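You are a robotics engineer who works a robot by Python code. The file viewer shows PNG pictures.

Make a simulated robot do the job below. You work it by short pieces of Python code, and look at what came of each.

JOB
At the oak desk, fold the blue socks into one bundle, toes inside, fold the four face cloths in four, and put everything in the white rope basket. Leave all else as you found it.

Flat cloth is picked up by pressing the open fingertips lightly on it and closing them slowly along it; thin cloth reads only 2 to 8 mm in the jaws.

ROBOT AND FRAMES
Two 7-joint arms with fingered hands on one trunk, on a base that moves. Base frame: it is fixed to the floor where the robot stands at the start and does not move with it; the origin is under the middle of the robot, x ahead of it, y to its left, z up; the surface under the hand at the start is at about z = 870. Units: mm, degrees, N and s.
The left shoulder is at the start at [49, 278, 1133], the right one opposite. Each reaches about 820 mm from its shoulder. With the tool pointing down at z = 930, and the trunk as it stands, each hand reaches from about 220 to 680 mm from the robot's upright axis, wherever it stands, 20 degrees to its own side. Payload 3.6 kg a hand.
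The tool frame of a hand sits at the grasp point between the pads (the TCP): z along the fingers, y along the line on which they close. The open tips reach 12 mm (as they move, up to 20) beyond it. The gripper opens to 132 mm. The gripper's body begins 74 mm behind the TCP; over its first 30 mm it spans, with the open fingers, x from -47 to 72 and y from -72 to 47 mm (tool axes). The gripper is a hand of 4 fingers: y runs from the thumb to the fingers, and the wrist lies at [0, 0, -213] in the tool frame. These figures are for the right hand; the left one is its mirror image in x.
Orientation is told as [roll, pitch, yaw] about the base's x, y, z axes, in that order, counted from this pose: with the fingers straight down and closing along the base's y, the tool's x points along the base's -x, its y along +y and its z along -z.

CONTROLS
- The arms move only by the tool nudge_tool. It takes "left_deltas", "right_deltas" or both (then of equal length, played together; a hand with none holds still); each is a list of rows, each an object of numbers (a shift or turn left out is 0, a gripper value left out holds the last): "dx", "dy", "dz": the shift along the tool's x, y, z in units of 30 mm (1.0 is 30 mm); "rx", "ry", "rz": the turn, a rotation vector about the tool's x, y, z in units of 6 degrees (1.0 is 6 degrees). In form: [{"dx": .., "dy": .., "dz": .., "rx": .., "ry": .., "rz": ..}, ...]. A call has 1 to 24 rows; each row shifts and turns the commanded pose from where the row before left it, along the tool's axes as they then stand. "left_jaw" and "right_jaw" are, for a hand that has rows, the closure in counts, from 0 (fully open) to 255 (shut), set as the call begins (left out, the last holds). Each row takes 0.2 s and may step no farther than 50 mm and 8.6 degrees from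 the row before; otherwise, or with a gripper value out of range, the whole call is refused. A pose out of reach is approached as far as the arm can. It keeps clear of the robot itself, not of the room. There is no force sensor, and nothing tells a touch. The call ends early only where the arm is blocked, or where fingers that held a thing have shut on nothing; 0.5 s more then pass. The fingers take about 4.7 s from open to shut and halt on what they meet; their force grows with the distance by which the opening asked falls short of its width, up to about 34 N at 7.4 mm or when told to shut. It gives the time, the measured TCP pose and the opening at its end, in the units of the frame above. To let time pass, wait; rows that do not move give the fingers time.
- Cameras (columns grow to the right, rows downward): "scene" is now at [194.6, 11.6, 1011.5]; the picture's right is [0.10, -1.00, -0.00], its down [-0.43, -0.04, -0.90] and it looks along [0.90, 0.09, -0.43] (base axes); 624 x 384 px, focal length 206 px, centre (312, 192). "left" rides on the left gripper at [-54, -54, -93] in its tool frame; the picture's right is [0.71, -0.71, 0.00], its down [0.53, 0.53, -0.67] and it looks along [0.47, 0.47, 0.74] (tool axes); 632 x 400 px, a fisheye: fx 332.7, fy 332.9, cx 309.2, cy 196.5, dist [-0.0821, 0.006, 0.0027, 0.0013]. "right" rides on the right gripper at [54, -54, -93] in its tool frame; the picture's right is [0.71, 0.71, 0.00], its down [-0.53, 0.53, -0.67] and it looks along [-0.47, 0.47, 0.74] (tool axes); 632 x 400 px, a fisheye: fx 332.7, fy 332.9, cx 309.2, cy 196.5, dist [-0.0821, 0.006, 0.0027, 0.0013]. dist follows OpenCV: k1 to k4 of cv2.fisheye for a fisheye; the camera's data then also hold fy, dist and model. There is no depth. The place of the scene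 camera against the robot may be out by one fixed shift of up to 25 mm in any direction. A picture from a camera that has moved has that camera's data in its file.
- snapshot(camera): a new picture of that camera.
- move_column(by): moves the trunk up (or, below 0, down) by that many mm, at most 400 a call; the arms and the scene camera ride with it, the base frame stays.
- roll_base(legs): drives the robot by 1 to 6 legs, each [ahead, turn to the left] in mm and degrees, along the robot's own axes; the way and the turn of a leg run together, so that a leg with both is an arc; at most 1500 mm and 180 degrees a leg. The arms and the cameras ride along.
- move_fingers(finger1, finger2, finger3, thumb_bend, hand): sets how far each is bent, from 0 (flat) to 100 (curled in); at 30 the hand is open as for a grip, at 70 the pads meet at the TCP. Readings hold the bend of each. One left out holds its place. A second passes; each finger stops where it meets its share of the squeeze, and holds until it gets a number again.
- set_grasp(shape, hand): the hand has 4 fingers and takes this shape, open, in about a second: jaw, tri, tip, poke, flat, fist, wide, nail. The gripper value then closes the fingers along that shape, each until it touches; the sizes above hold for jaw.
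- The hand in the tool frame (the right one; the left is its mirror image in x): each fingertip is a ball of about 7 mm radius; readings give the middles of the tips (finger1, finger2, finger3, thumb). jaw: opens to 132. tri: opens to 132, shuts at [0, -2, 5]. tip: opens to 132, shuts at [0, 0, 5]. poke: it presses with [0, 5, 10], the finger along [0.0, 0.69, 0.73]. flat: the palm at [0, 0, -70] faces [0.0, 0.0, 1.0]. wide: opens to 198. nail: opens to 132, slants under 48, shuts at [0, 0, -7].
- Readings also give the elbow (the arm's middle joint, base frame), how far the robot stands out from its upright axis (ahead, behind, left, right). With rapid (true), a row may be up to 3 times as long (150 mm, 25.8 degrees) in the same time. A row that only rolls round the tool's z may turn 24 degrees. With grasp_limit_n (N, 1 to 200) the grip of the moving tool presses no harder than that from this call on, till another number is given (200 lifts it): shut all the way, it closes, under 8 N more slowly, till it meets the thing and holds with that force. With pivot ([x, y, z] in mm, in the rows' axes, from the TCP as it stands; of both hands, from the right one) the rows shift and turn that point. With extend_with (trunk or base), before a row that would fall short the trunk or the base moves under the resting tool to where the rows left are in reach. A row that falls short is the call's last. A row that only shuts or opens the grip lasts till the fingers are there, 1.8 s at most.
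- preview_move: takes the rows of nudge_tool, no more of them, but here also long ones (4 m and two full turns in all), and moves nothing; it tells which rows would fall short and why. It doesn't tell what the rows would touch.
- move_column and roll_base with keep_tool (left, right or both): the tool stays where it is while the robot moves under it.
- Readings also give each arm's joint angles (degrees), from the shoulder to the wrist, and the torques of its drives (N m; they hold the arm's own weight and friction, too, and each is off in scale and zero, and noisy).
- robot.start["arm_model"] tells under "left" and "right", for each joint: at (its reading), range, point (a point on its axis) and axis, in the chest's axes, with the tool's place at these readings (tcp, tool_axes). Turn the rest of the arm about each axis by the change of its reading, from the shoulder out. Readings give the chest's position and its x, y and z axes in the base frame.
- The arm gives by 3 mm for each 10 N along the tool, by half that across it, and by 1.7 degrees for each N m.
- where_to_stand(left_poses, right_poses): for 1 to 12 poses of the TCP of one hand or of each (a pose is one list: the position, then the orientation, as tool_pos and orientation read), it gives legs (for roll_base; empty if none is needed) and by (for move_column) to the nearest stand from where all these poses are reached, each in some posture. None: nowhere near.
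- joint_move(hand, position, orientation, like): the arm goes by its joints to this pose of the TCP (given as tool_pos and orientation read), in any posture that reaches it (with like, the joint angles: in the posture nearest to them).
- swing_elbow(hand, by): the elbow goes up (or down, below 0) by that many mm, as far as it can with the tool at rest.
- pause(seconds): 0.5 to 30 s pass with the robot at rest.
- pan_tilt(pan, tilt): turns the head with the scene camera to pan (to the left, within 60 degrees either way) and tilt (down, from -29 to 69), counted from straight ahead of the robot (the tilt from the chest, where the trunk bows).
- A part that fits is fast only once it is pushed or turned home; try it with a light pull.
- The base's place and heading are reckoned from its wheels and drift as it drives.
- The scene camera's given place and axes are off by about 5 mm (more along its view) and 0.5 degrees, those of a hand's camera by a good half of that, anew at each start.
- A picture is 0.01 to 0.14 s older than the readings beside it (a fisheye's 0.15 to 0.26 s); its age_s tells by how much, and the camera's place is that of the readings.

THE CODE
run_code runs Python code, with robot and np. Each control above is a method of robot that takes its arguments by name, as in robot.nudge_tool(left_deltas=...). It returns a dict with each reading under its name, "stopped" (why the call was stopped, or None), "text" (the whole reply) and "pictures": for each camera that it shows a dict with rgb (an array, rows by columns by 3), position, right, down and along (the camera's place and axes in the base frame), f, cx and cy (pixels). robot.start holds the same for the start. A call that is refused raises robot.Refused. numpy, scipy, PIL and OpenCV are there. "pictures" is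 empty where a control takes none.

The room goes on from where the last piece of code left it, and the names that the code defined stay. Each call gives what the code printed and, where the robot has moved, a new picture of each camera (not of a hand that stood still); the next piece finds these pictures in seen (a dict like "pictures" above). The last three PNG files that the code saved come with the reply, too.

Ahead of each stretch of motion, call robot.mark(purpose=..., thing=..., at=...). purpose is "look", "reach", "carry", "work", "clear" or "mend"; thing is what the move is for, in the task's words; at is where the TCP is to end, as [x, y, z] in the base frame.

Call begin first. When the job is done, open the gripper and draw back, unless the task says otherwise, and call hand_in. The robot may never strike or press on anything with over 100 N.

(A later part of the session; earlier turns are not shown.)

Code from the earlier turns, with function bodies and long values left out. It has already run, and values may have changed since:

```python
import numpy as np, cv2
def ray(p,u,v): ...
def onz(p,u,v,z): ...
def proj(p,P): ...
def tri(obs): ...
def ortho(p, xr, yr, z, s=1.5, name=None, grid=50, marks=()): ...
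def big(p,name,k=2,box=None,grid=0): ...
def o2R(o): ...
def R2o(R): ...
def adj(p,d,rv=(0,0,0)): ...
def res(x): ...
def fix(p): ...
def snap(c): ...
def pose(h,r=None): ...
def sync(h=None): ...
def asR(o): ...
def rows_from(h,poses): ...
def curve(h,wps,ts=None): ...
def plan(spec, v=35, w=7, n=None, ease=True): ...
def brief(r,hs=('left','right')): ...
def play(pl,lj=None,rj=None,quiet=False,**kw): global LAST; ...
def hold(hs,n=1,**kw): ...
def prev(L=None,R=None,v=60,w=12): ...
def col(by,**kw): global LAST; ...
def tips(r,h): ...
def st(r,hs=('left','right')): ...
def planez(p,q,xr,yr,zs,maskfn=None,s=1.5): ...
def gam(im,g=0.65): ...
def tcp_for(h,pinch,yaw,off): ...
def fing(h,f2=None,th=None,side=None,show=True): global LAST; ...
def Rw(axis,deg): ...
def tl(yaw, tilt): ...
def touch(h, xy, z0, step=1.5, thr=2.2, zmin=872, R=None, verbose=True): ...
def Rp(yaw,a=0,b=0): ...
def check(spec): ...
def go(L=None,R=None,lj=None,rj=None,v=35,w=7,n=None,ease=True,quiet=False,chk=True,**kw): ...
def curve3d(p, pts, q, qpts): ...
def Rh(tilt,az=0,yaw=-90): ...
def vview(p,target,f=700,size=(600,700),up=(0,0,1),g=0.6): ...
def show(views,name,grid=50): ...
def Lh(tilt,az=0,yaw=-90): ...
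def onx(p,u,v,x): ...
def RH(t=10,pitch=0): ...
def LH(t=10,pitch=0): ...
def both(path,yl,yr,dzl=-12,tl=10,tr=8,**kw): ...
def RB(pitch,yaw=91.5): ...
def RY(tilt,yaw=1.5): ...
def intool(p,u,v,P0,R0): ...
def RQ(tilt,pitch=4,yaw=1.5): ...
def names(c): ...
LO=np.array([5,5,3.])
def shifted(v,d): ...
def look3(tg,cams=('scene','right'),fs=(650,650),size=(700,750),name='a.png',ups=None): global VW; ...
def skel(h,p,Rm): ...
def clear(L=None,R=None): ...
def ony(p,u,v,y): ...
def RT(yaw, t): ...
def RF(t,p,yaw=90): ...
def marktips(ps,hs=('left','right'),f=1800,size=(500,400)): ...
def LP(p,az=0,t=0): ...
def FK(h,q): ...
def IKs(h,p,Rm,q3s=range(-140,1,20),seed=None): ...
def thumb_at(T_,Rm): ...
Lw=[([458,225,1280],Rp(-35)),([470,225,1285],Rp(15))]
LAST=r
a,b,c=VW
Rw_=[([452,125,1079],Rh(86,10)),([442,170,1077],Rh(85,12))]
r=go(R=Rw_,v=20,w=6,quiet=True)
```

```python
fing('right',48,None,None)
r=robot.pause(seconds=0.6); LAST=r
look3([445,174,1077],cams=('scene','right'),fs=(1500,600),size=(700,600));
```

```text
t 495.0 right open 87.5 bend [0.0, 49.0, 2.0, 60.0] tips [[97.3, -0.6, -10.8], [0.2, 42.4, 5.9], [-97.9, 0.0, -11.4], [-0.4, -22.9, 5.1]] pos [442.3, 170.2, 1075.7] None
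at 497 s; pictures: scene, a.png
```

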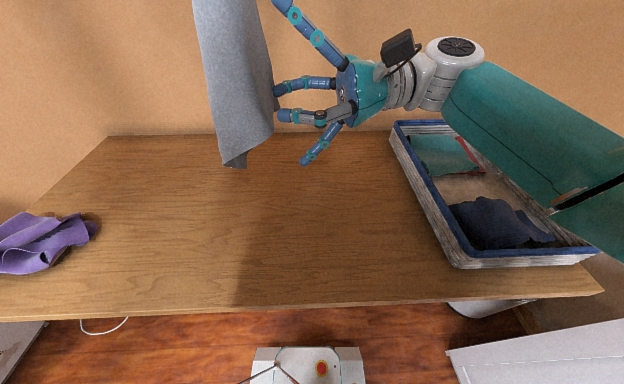

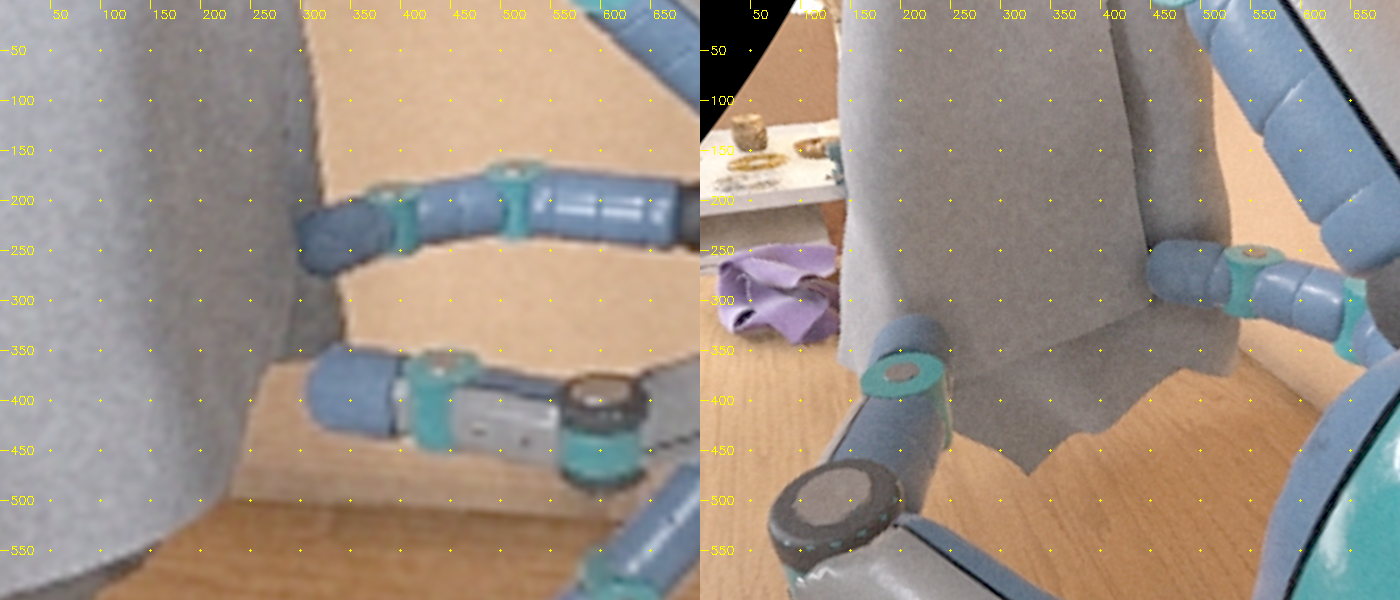

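```python
robot.mark(purpose='mend',thing='grey face cloth',at=[452,128,1077])
r=go(R=[([452,128,1077],Rh(85,12))],v=15,quiet=True); r=robot.pause(seconds=1.0); LAST=r
look3([450,170,1077],cams=('scene','right'),fs=(1500,800),size=(700,600));
```

```text
at 500 s; pictures: scene, right, a.png
```

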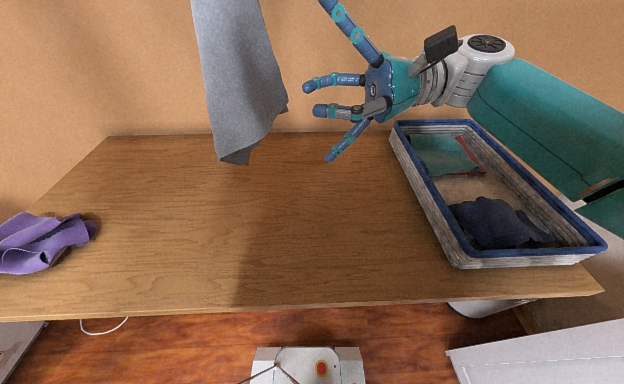

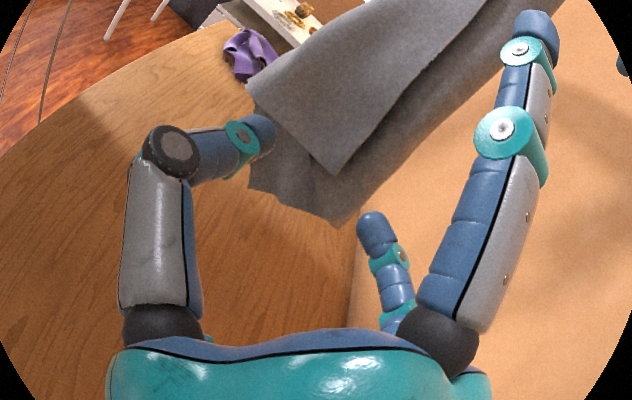

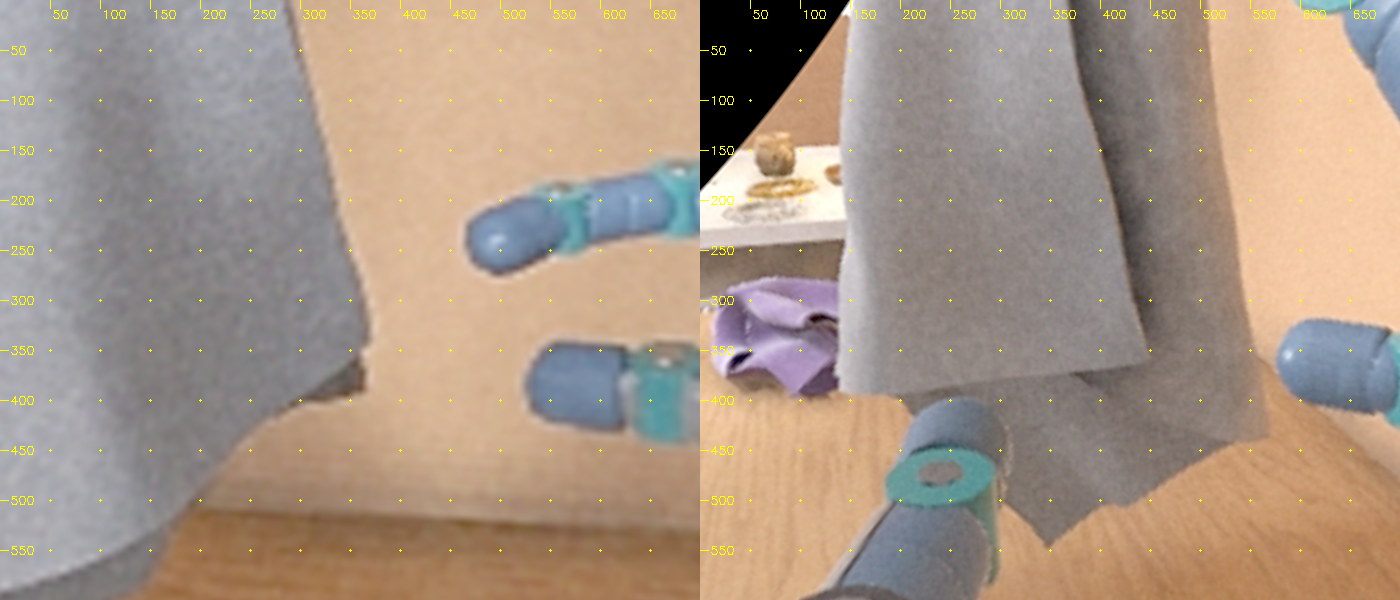

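```python
a,b=VW; print(b['position'])
tp=tips(LAST,'right'); print(proj(a,tp[1]),proj(a,tp[3]),proj(b,tp[1]),proj(b,tp[3]))
print('corner',tri([(a,370,340),(b,447,363)]),'lobe',tri([(a,365,390),(b,568,437)]))
curve3d(a,[(368,310),(350,240),(330,170),(310,80)],b,[(447,363),(430,290),(410,200),(392,120),(370,20)]);
curve3d(b,[(420,366),(380,371),(330,377),(260,385)],a,[(370,340),(330,375),(260,425),(210,480),(150,530),(50,570)]);
```

```text
[ 417.6   32.  1137.4]
[498.  232.1] [563.7 367.7] [624.9 344. ] [272.  435.2]
corner (array([ 469.7,  168.6, 1060.4]), [1.2, 1.2]) lobe (array([ 502.1,  173.8, 1032.9]), [2.7, 2.7])
  (368, 310) (array([ 468.7,  168.6, 1066.5]), [0.0, 0.0])
  (350, 240) (array([ 465.2,  171.9, 1083.4]), [0.1, 0.1])
  (330, 170) (array([ 462.1,  175.5, 1099.2]), [0.1, 0.1])
  (310, 80) (array([ 457.9,  178.6, 1118.6]), [0.0, 0.0])
  (420, 366) (array([ 463.8,  167.6, 1062.1]), [0.2, 0.2])
  (380, 371) (array([ 456.9,  172.3, 1059.5]), [0.0, 0.0])
  (330, 377) (array([ 448.4,  182.3, 1053.9]), [0.0, 0.0])
  (260, 385) (array([ 434.2,  192.2, 1048.3]), [0.0, 0.0])
at 500 s; pictures: none, as the robot has not moved
```

```python
fing('right',58,60,0,show=False)
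robot.mark(purpose='reach',thing='grey face cloth',at=[458,174,1072])
r=go(R=[([461,150,1073],Rh(85,7)),([458,174,1072],Rh(85,6))],v=12,w=4,quiet=True); brief(r,['right']); print(tips(r,'right'))
look3([458,176,1070],cams=('scene','right'),fs=(1500,600),size=(700,600));
```

```text
t=502.9 stopped=None
 right pos [ 458.7  174.2 1070.9] ori [ -3.8  84.9 -87.8] open 87.5 | cmd-meas [-0.7 -0.2  1.1] | q [ 24.   6. -17.  78.  96. -74.  10.]
[[ 458.9  172.1 1168.8]
 [ 486.1  183.1 1069.8]
 [ 460.2  154.2  974.4]
 [ 435.4  176.8 1070.2]]
at 504 s; pictures: scene, right, a.png
```

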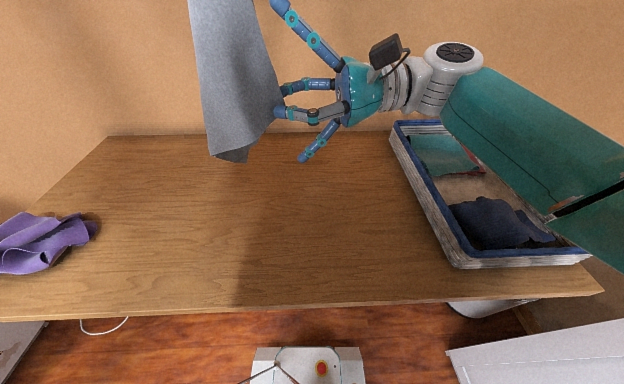

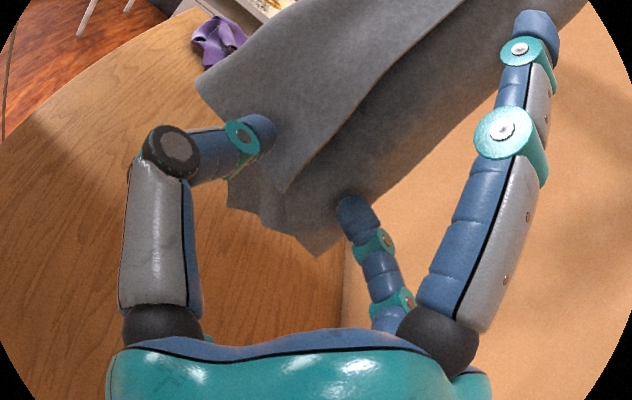

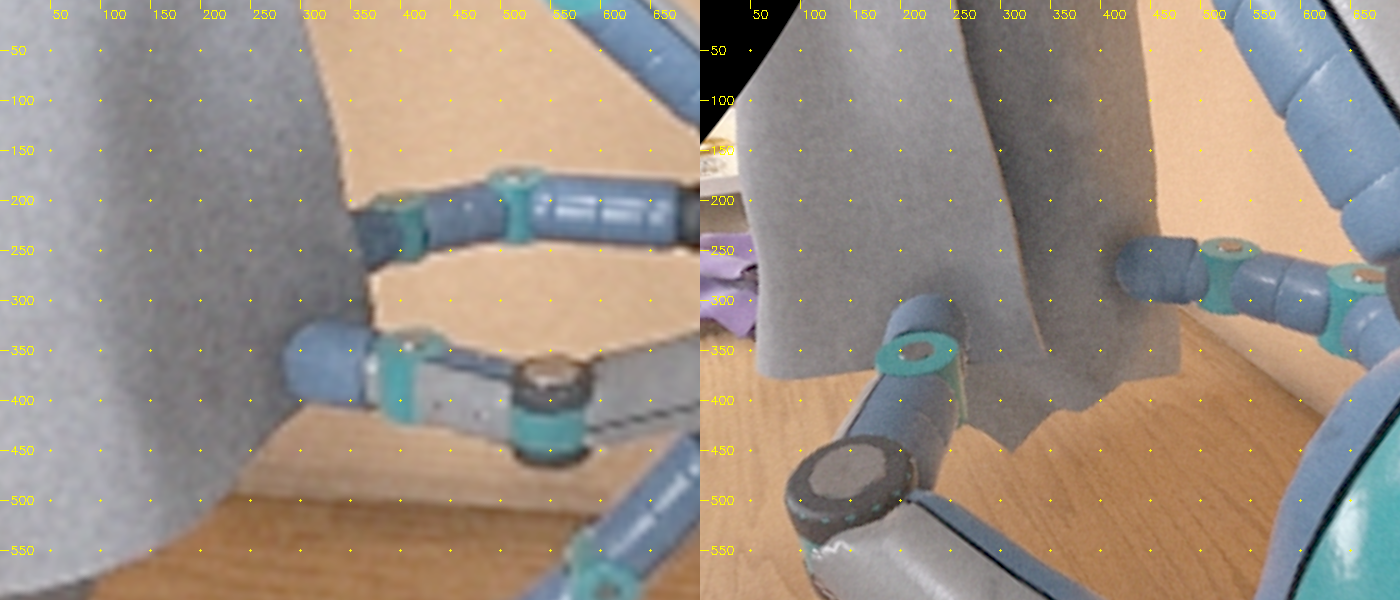

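```python
a,b=VW; print(tri([(a,375,335),(b,345,350)]))
fing('right',76,76,0)
look3([458,176,1070],cams=('scene','right'),fs=(1500,600),size=(700,600));
```

```text
(array([ 454.3,  170. , 1063.6]), [0.8, 0.8])
t 504.9 right open 84.3 bend [0.0, 70.0, 2.0, 73.0] tips [[97.3, -0.6, -10.8], [0.3, 8.1, 4.4], [-97.9, 0.0, -11.4], [0.9, -0.3, 1.7]] pos [458.9, 173.9, 1071.1] None
at 506 s; pictures: scene, right, a.png
```

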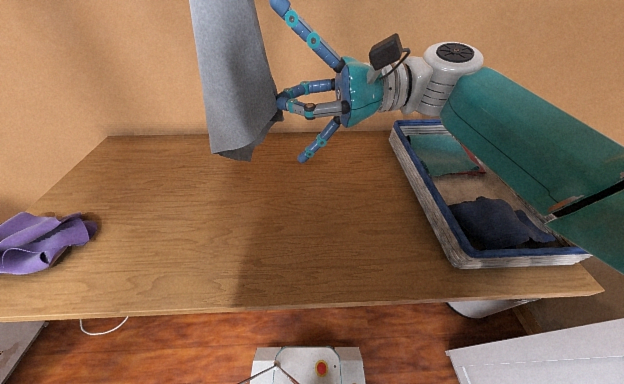

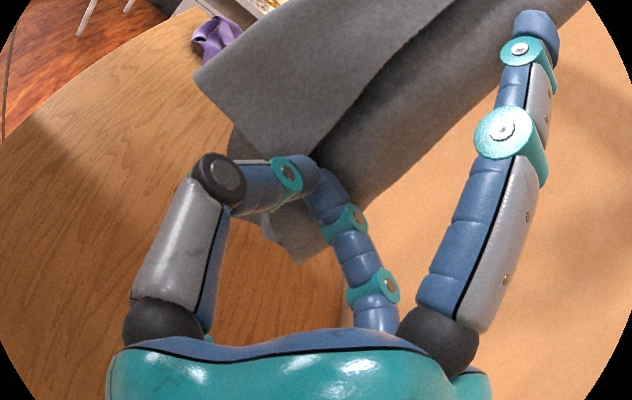

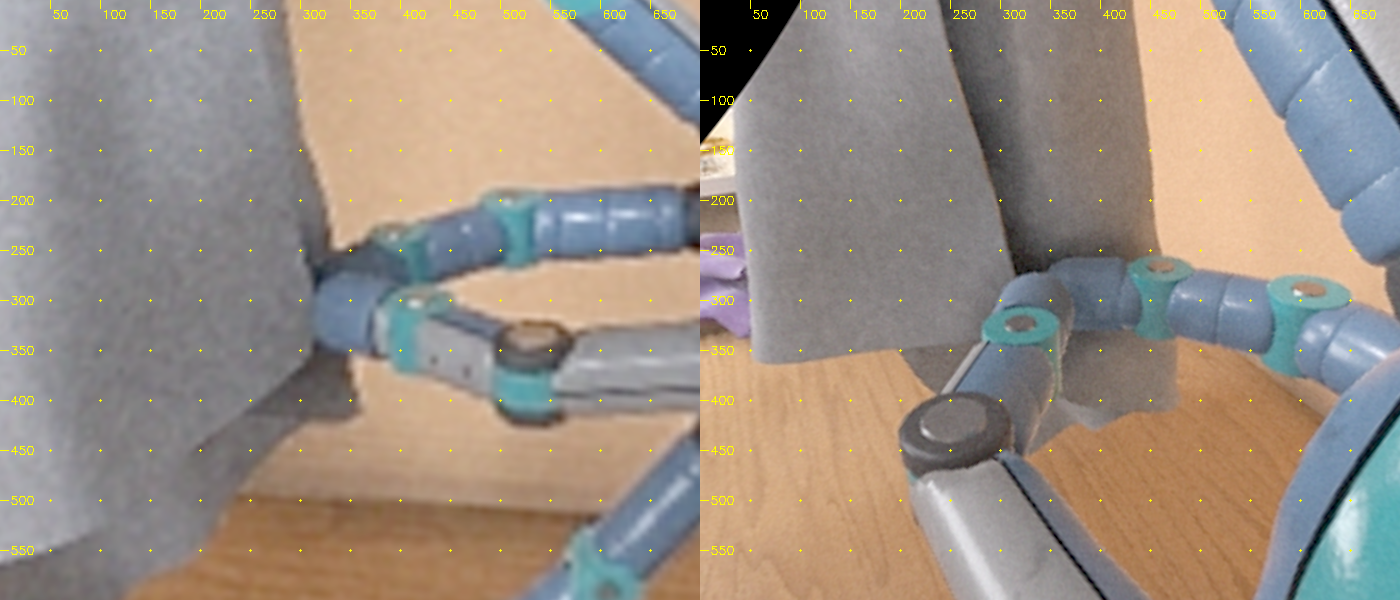

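```python
robot.mark(purpose='mend',thing='grey face cloth',at=[455,145,1074])
fing('right',56,68,0,show=False)
r=go(R=[([455,145,1074],Rh(85,14))],v=12,w=4,quiet=True); r=robot.pause(seconds=1.5); LAST=r; print(tips(r,'right'))
look3([455,172,1070],cams=('scene','right'),fs=(1500,800),size=(700,600));
```

```text
[[ 456.4  143.3 1171.2]
 [ 483.6  157.5 1072. ]
 [ 459.5  126.   976.8]
 [ 444.7  149.3 1072.6]]
at 511 s; pictures: scene, right, a.png
```

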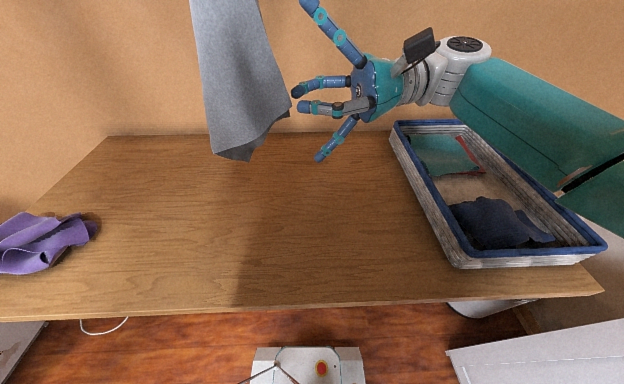

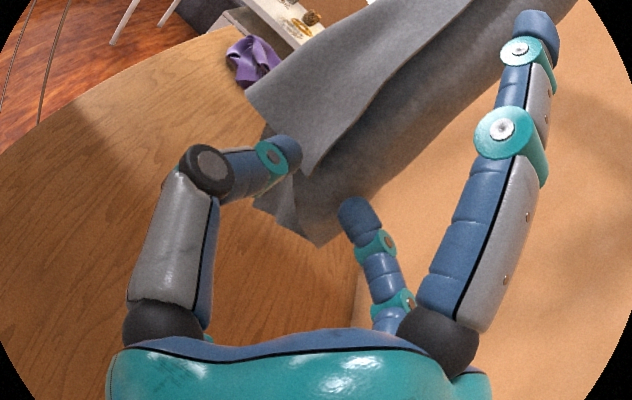

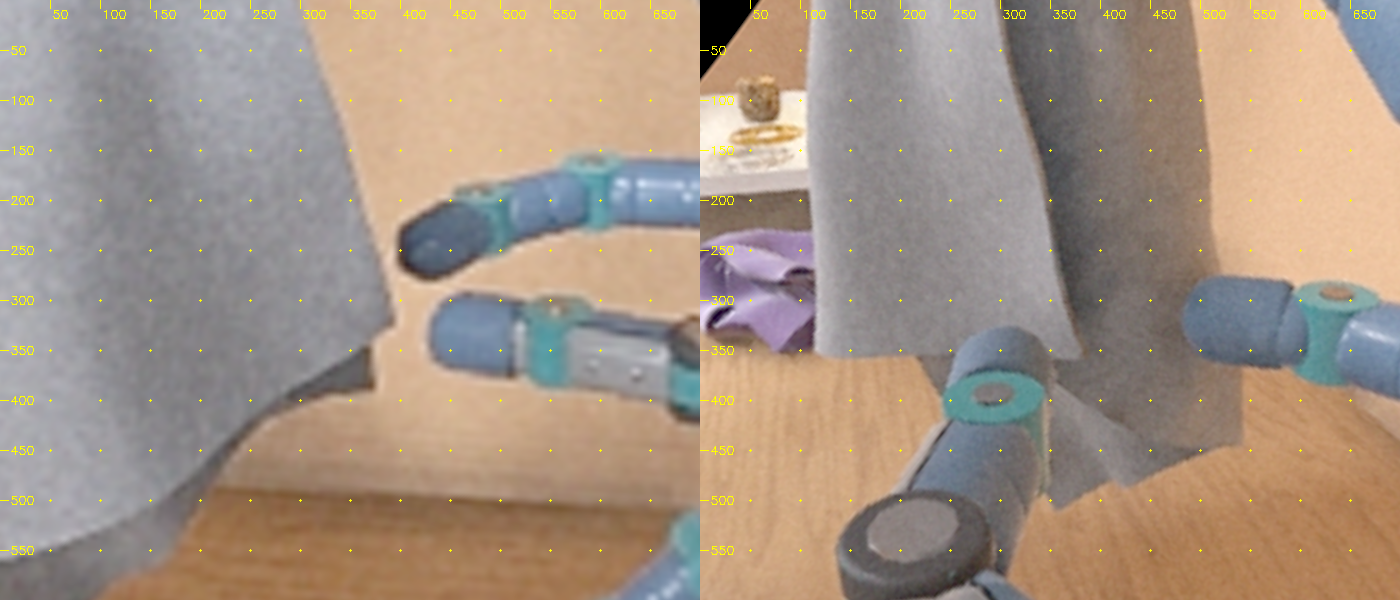

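```python
a,b=VW
print('corner',tri([(a,394,323),(b,383,357)]),'lobe',tri([(a,373,387),(b,543,444)]))
curve3d(a,[(385,285),(372,230),(352,160),(328,70)],b,[(383,357),(362,290),(348,200),(328,110),(302,20)]);
curve3d(b,[(355,357),(230,355),(180,355),(120,354)],a,[(394,323),(350,350),(280,395),(210,460),(150,505),(50,548),(0,560)]);
```

```text
corner (array([ 458.9,  163.3, 1063.1]), [0.4, 0.4]) lobe (array([ 497.3,  172.5, 1028.9]), [1.1, 1.1])
  (385, 285) (array([ 456. ,  165.1, 1073.2]), [0.0, 0.0])
  (372, 230) (array([ 454.3,  167.6, 1085.6]), [0.0, 0.0])
  (352, 160) (array([ 452. ,  171.2, 1100.7]), [0.0, 0.0])
  (328, 70) (array([ 448.4,  175.1, 1118.3]), [0.8, 0.8])
  (355, 357) (array([ 456.3,  173.4, 1057.2]), [0.0, 0.0])
  (230, 355) (array([ 434.2,  189.8, 1051.2]), [0.0, 0.0])
  (180, 355) (array([ 424.3,  193.8, 1050.3]), [0.0, 0.0])
  (120, 354) (array([ 411.9,  202.3, 1047.3]), [0.0, 0.0])
at 511 s; pictures: none, as the robot has not moved
```

```python
robot.mark(purpose='reach',thing='grey face cloth',at=[449,169,1074])
fing('right',60,68,0,show=False)
r=go(R=[([450,169,1074.5],Rh(85,20))],v=10,w=4,quiet=True); print(tips(r,'right'))
look3([448,172,1072],cams=('scene','right'),fs=(1500,600),size=(700,500),name='b.png')
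fing('right',71,None,None)
look3([448,172,1072],cams=('scene','right'),fs=(1500,600),size=(700,500));
```

```text
[[ 450.7  167.2 1171.6]
 [ 470.8  181.6 1073.4]
 [ 456.4  150.9  977.1]
 [ 438.9  172.2 1073. ]]
t 514.2 right open 85.3 bend [0.0, 70.0, 1.0, 68.0] tips [[97.3, -0.6, -10.8], [-0.2, 6.3, 5.5], [-97.9, 0.0, -11.4], [-0.2, -9.7, 6.3]] pos [450.3, 169.5, 1073.6] None
at 515 s; pictures: scene, right, b.png, a.png
```

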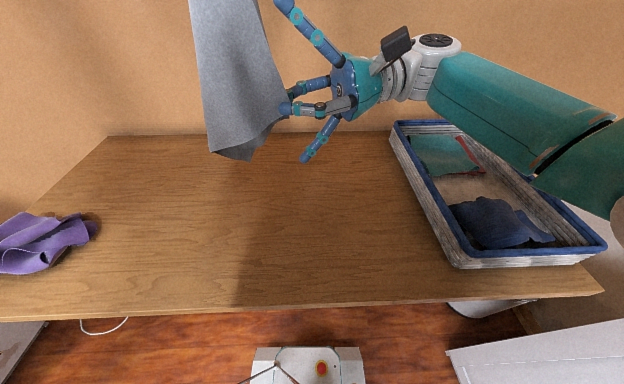

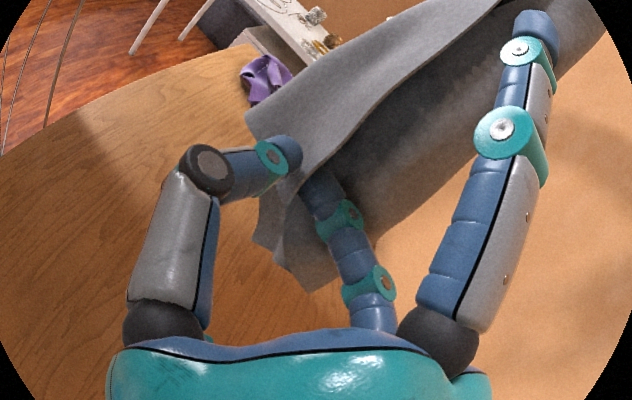

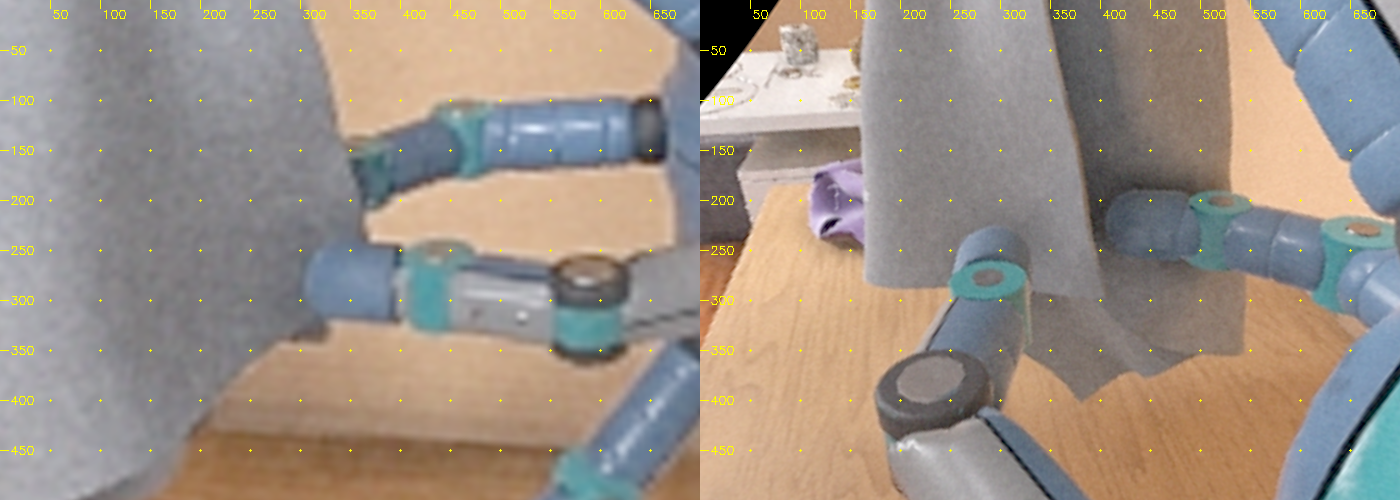

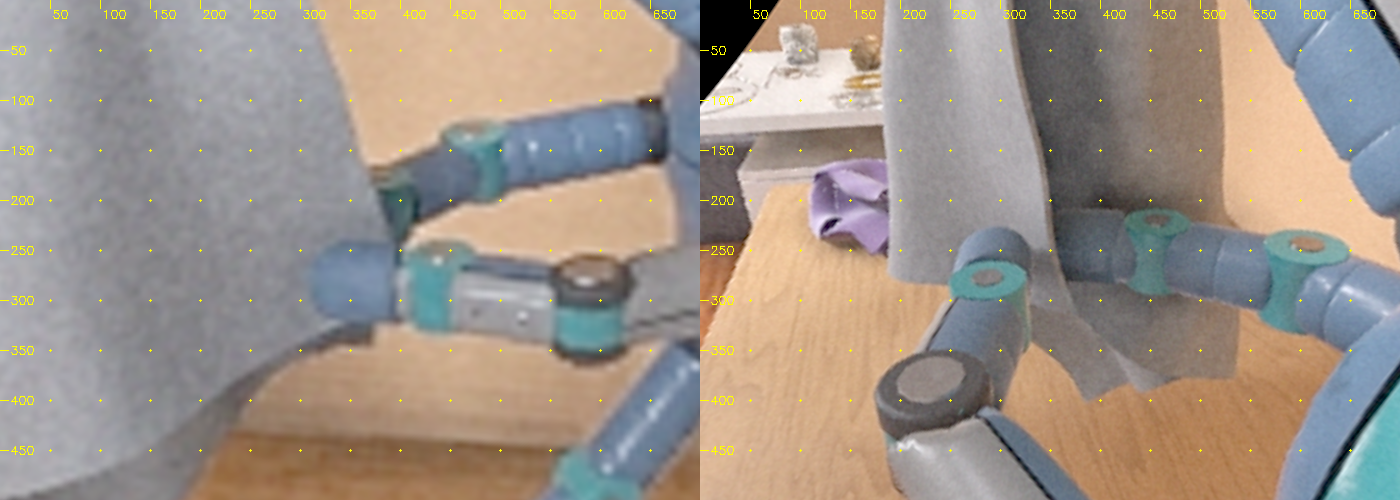

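```python
fing('right',76,76,0)
tp=np.array(LAST['right_fingertips']); held=np.linalg.norm(tp[1]-tp[3])>10
Lw=[([460,235,1270],Lh(8,0,45)),([437,248,1232],Lh(22,0,75)),([398,250,1169],Lh(35,0,90))]
Rw_=[([440,140,1088],Rh(78,12)),([416,85,1115],Rh(55,4)),([385,40,1165],Rh(19))]
o=clear(Lw,Rw_)
robot.mark(purpose='work',thing='grey face cloth',at=[385,40,1165])
if held and o[:,0].min()>11:
    r=go(L=Lw,R=Rw_,v=22,w=7,quiet=True); r=robot.pause(seconds=0.5); LAST=r; brief(r)
    ps=snap('scene'); v1=vview(ps,[385,145,1050],f=500,size=(800,750)); show([v1],'a.png')
```

```text
t 515.5 right open 84.8 bend [0.0, 71.0, 1.0, 69.0] tips [[97.3, -0.6, -10.8], [0.0, 5.4, 3.2], [-97.9, 0.0, -11.4], [0.1, -5.1, 3.7]] pos [450.3, 169.6, 1073.6] None
min gap 34  max TCP distance 218  lowest z 968
t=520.2 stopped=None
 left pos [ 397.3  249.  1167.6] ori [-0.1 34.7 89.6] open 84.0 | cmd-meas [0.7 1.  1.4] | q [ 82.  65. -81. 125. -79.  45.  72.]
 right pos [ 386.    40.5 1165.1] ori [ -0.4  19.  -90.3] open 84.8 | cmd-meas [-1.  -0.5 -0.1] | q [  52.   39.  -36.  124.   81. -101.   81.]
at 521 s; pictures: scene, right, left, a.png
```

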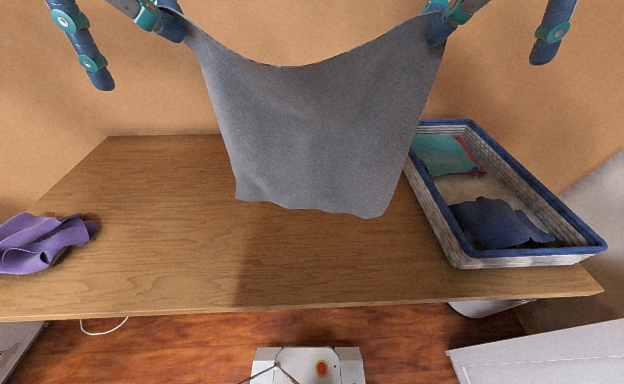

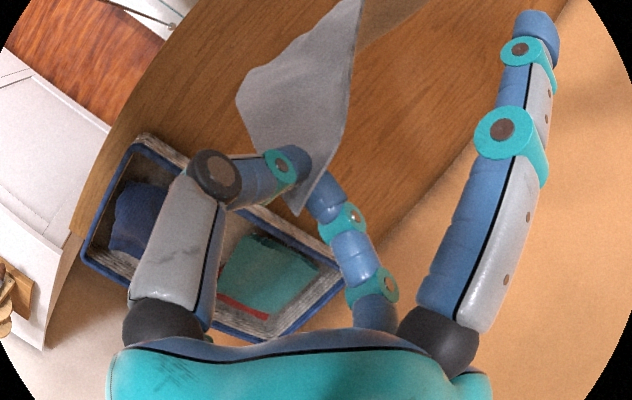

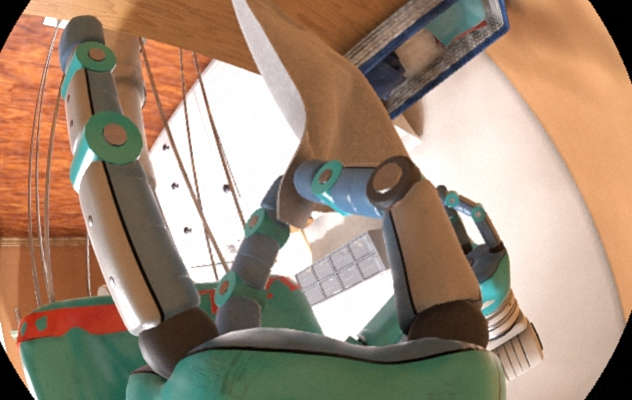

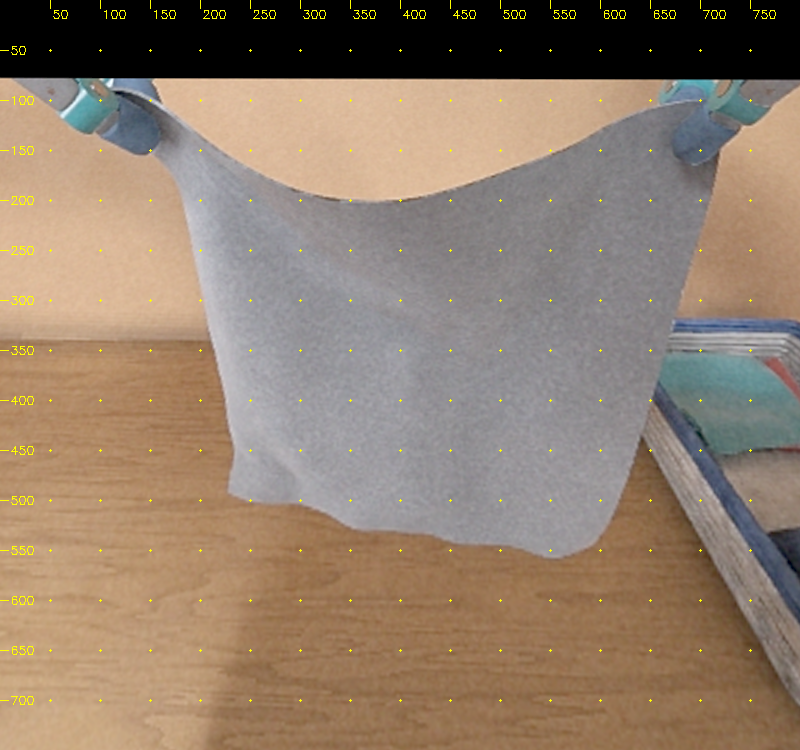

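```python
def LF(t,p,yaw=90): return Rw([0,1,0],-p)@Rw([1,0,0],-t)@o2R([0,0,yaw])
path=[(362,1140,0),(356,1105,0),(385,1092,2),(430,1078,6),(490,1036,11),(552,988,15)]
Lw=[([x+13,256,z+5],LF(28,p)) for x,z,p in path]; Rw_=[([x,34,z],RH(14,p)) for x,z,p in path]
o=clear(Lw,Rw_)
robot.mark(purpose='work',thing='grey face cloth',at=[552,34,988])
r=go(L=Lw,R=Rw_,v=22,w=6,quiet=True); brief(r)
ps=snap('scene'); ortho(ps,(340,620),(-30,320),871,s=3,name='a.png')
show(marktips(ps,f=1500,size=(750,450)),'b.png')
```

```text
min gap 33  max TCP distance 222  lowest z 947
t=524.9 stopped=None
 left pos [564.9 255.4 991.4] ori [-16.7  26.6  82. ] open 84.0 | cmd-meas [0.1 0.6 1.6] | q [ 71.  42. -90.  84. -92.  35.  50.]
 right pos [552.4  33.6 987.3] ori [ 15.1  13.3 -86.5] open 84.8 | cmd-meas [-0.4  0.4  0.7] | q [ 50.  32. -56.  87.  55. -72.  54.]
at 525 s; pictures: scene, right, left, a.png, b.png
```

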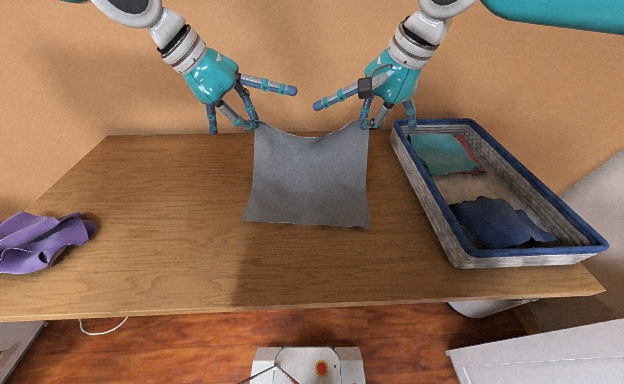

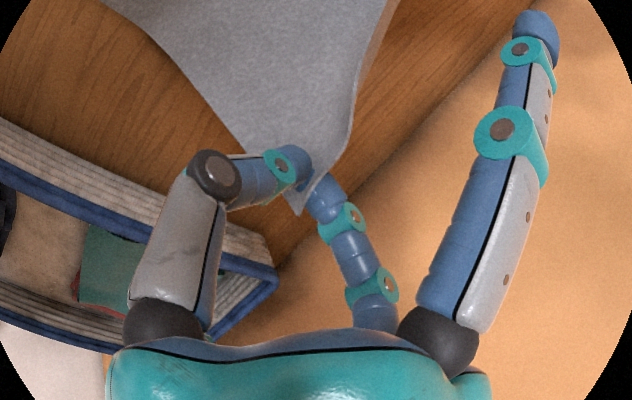

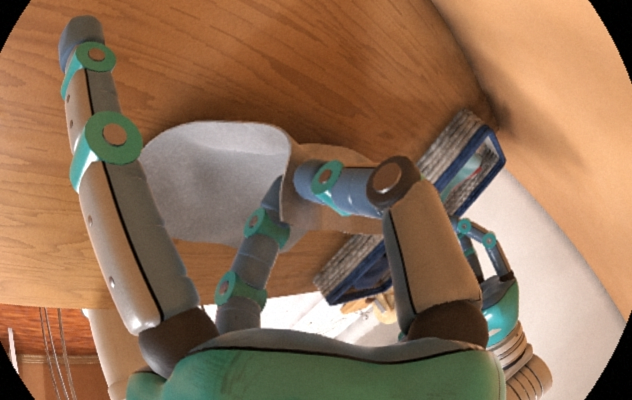

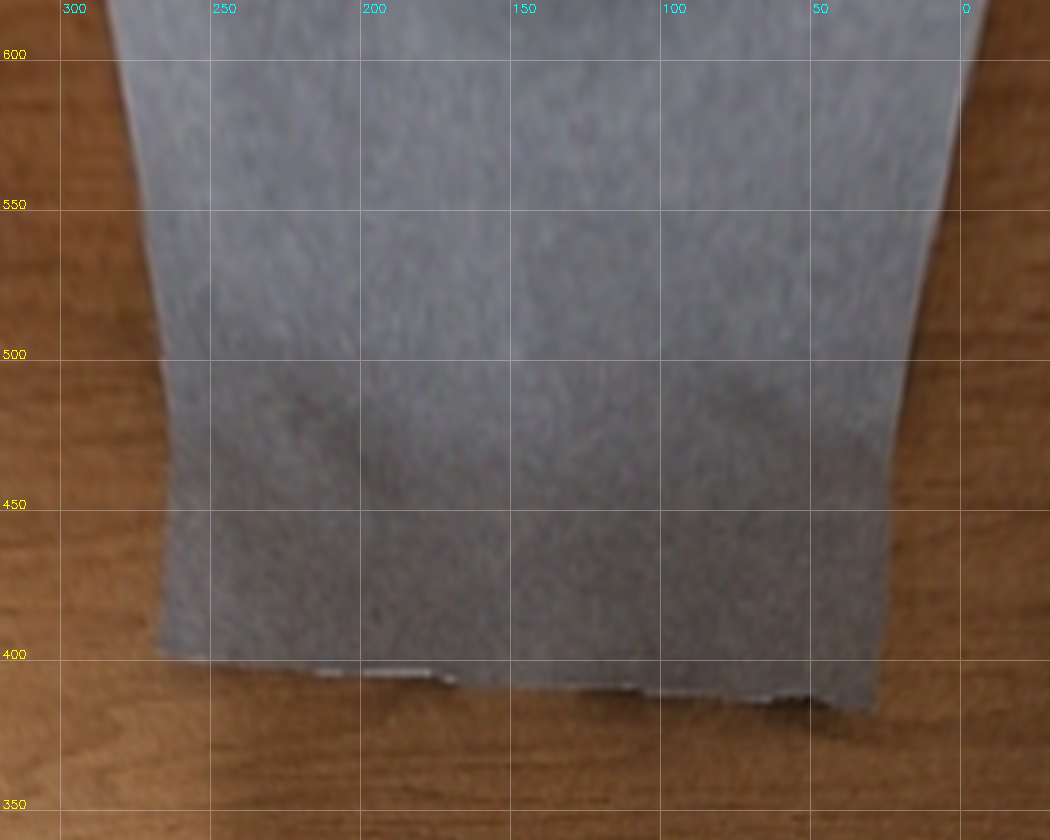

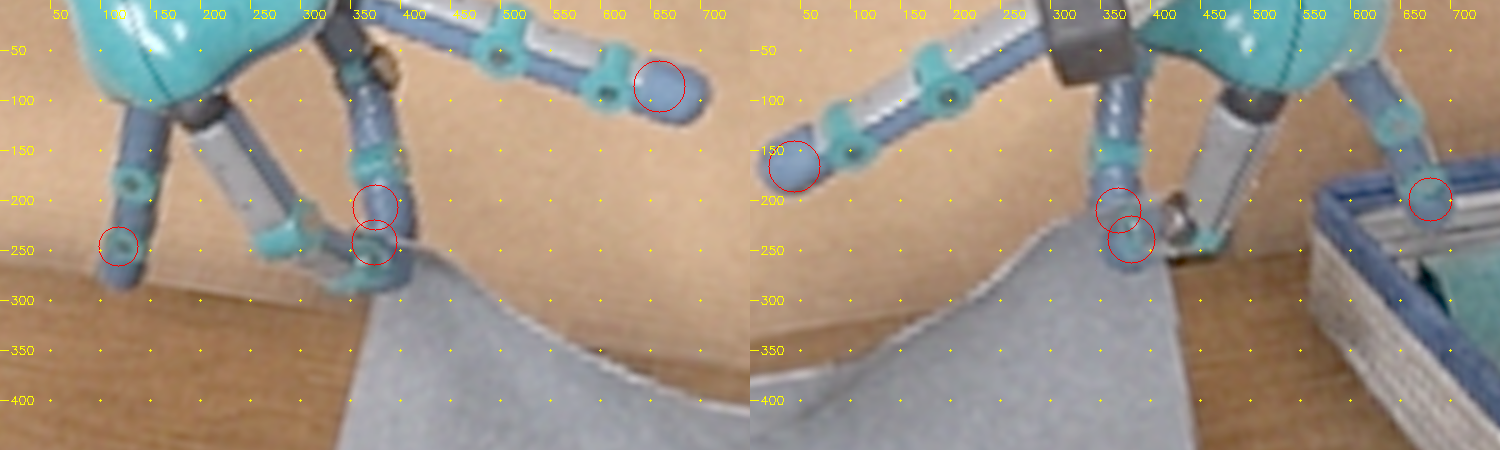

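```python
azl=-25
Rw_=[([523,34,978],RH(12,20)),([473,35,950],RH(8,30)),([433,36,917],RH(4,38)),([412,37,893],Rw([0,0,1],-4)@RH(1,41))]
Lw=[([556,256,984],LF(25,20)),([514,257,956],Rw([0,0,1],azl*0.35)@LF(15,28)),([475,259,923],Rw([0,0,1],azl*0.8)@LF(6,35)),([454,260,899],Rw([0,0,1],azl)@LF(0,38))]
o=clear(Lw,Rw_)
robot.mark(purpose='work',thing='grey face cloth',at=[412,37,893])
if o[:,0].min()>8:
    r=go(L=Lw,R=Rw_,v=18,w=6,quiet=True); brief(r)
    ps=snap('scene'); ortho(ps,(340,580),(-30,320),873,s=3,name='a.png')
```

```text
min gap 17  max TCP distance 227  lowest z 875
t=530.1 stopped=None
 left pos [453.1 258.8 898.1] ori [-37.9  -0.3  64.8] open 84.1 | cmd-meas [0.9 1.2 0.9] | q [  79.   26. -129.  105.    5.  -51.  -54.]
 right pos [411.7  36.8 893.4] ori [ 40.9   0.5 -93.5] open 84.8 | cmd-meas [ 0.3  0.2 -0.4] | q [ 27.  27. -75. 107.  -8. -83.  88.]
at 530 s; pictures: scene, right, left, a.png
```

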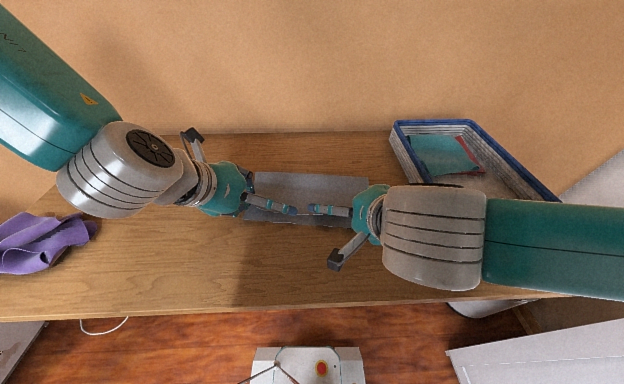

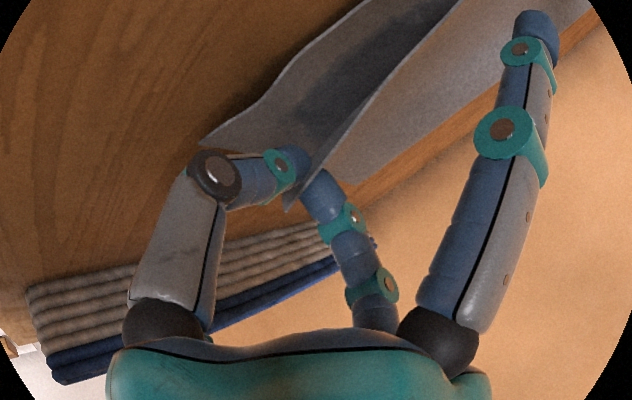

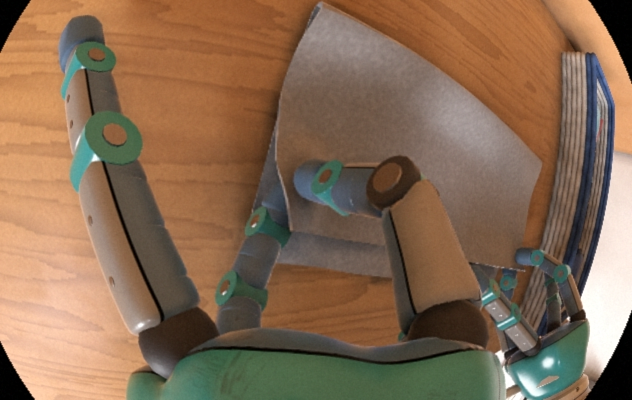

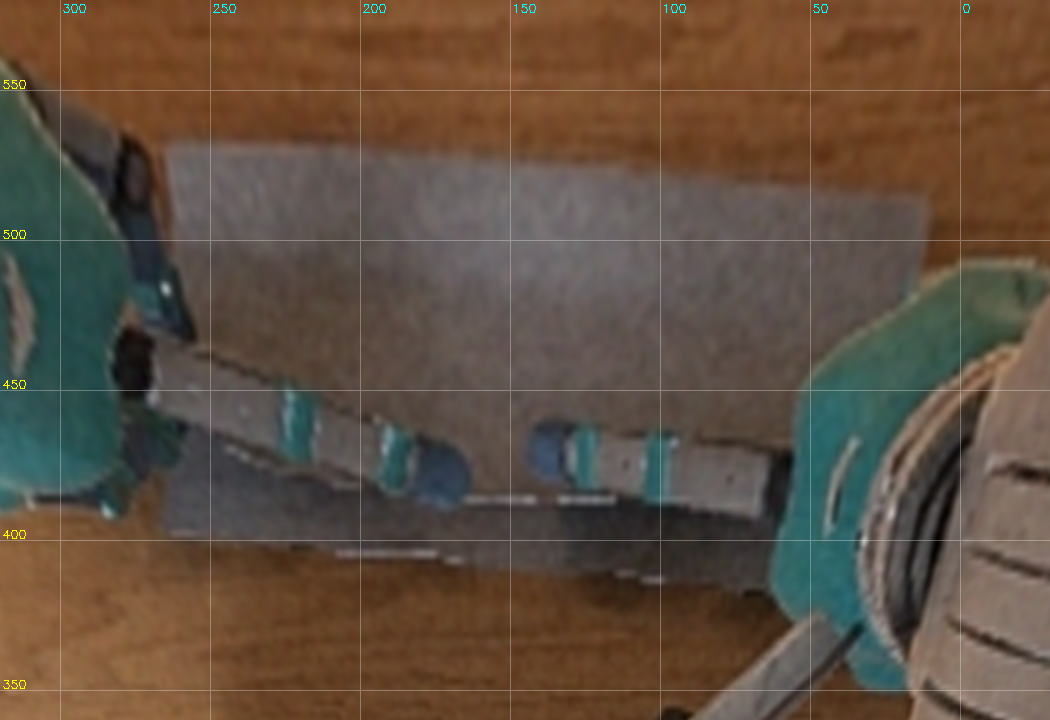

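```python
RR=Rw([0,0,1],-4)@RH(1,41); RL=Rw([0,0,1],azl)@LF(0,38)
r=go(L=[([442,261,899],RL)],R=[([399,38,893],RR)],v=8,quiet=True)
robot.mark(purpose='clear',thing='grey face cloth',at=[440,135,990])
fing('right',56,67,0,show=False); fing('left',66,56,0,show=False)
Rw_=[([375,39,900],RR),([358,38,936],RR),([385,60,995],Rw([0,1,0],-20)@Rp(-55)),([440,135,990],Rp(-4))]
Lw=[([418,272,905],RL),([398,285,942],RL),([385,360,1010],Rw([0,1,0],-18)@Rp(30)),([340,490,1030],Rp(-20))]
o=clear(Lw,Rw_)
r=go(L=Lw,R=Rw_,v=32,w=8,quiet=True); brief(r)
ps=snap('scene'); ortho(ps,(340,580),(-30,320),873,s=3,name='a.png')
```

```text
min gap 22  max TCP distance 371  lowest z 877
Traceback (most recent call last):
  File "code187", line 8, in <module>
    r=go(L=Lw,R=Rw_,v=32,w=8,quiet=True); brief(r)
  File "code66", line 13, in go
    if chk: check(spec)
            ~~~~~^^^^^^
  File "code66", line 8, in check
    if 'fall short' in r['text']: raise RuntimeError(r['text'])
                                  ^^^^^^^^^^^^^^^^^^^^^^^^^^^^^
RuntimeError: left hand would fall short: row 4 (row 4: joint 3, 7 at its end (1 is at the shoulder); short by 43.0 mm and 16.0 degrees; another posture of the arm reaches the last pose; with extend_with the robot looks for a place from which the rows are in reach)
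left fingertips at the last pose, as now bent (base frame): [[432.0, 455.0, 1040.0], [345.0, 503.0, 1025.0], [247.0, 524.0, 1042.0], [330.0, 461.0, 1024.0]]
right fingertips at the last pose, as now bent (base frame): [[343.0, 142.0, 1001.0], [443.0, 165.0, 984.0], [539.0, 128.0, 1001.0], [440.0, 123.0, 985.0]]
at 534 s; pictures: scene, right, left
```

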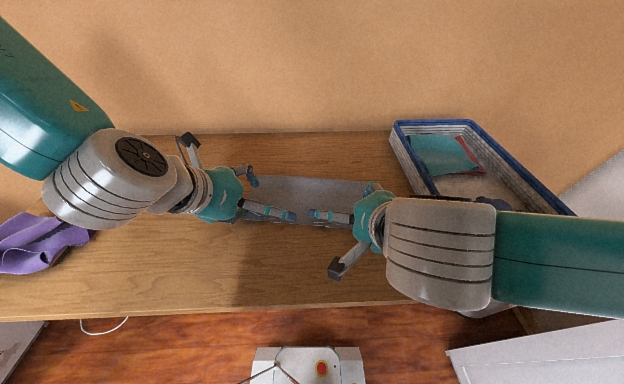

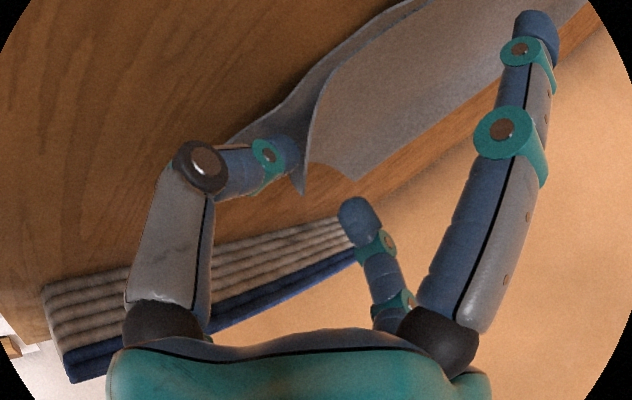

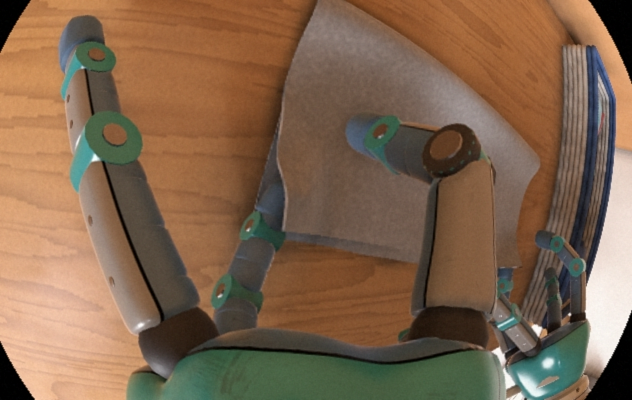

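```python
Lw=[([418,272,905],RL),([398,285,942],RL),([392,380,1010],Rw([0,1,0],-18)@Rp(75)),([400,590,1030],Rp(85))]
o=clear(Lw,Rw_)
r=go(L=Lw,R=Rw_,v=32,w=8,quiet=True); brief(r)
ps=snap('scene'); ortho(ps,(340,580),(-30,320),873,s=3,name='a.png')
```

```text
min gap 22  max TCP distance 459  lowest z 877
t=537.8 stopped=None
 left pos [ 401.5  589.8 1030. ] ori [ 0.1 -0.2 84.9] open 89.0 | cmd-meas [-1.5  0.2  0. ] | q [  89.   85. -121.  112.   91.  -49. -146.]
 right pos [440.6 134.6 989.2] ori [-0.3  0.4 -3.9] open 85.3 | cmd-meas [-0.6  0.4  0.8] | q [ 63.  17. -70.  85.  64. -89.  -9.]
at 538 s; pictures: scene, right, left, a.png
```

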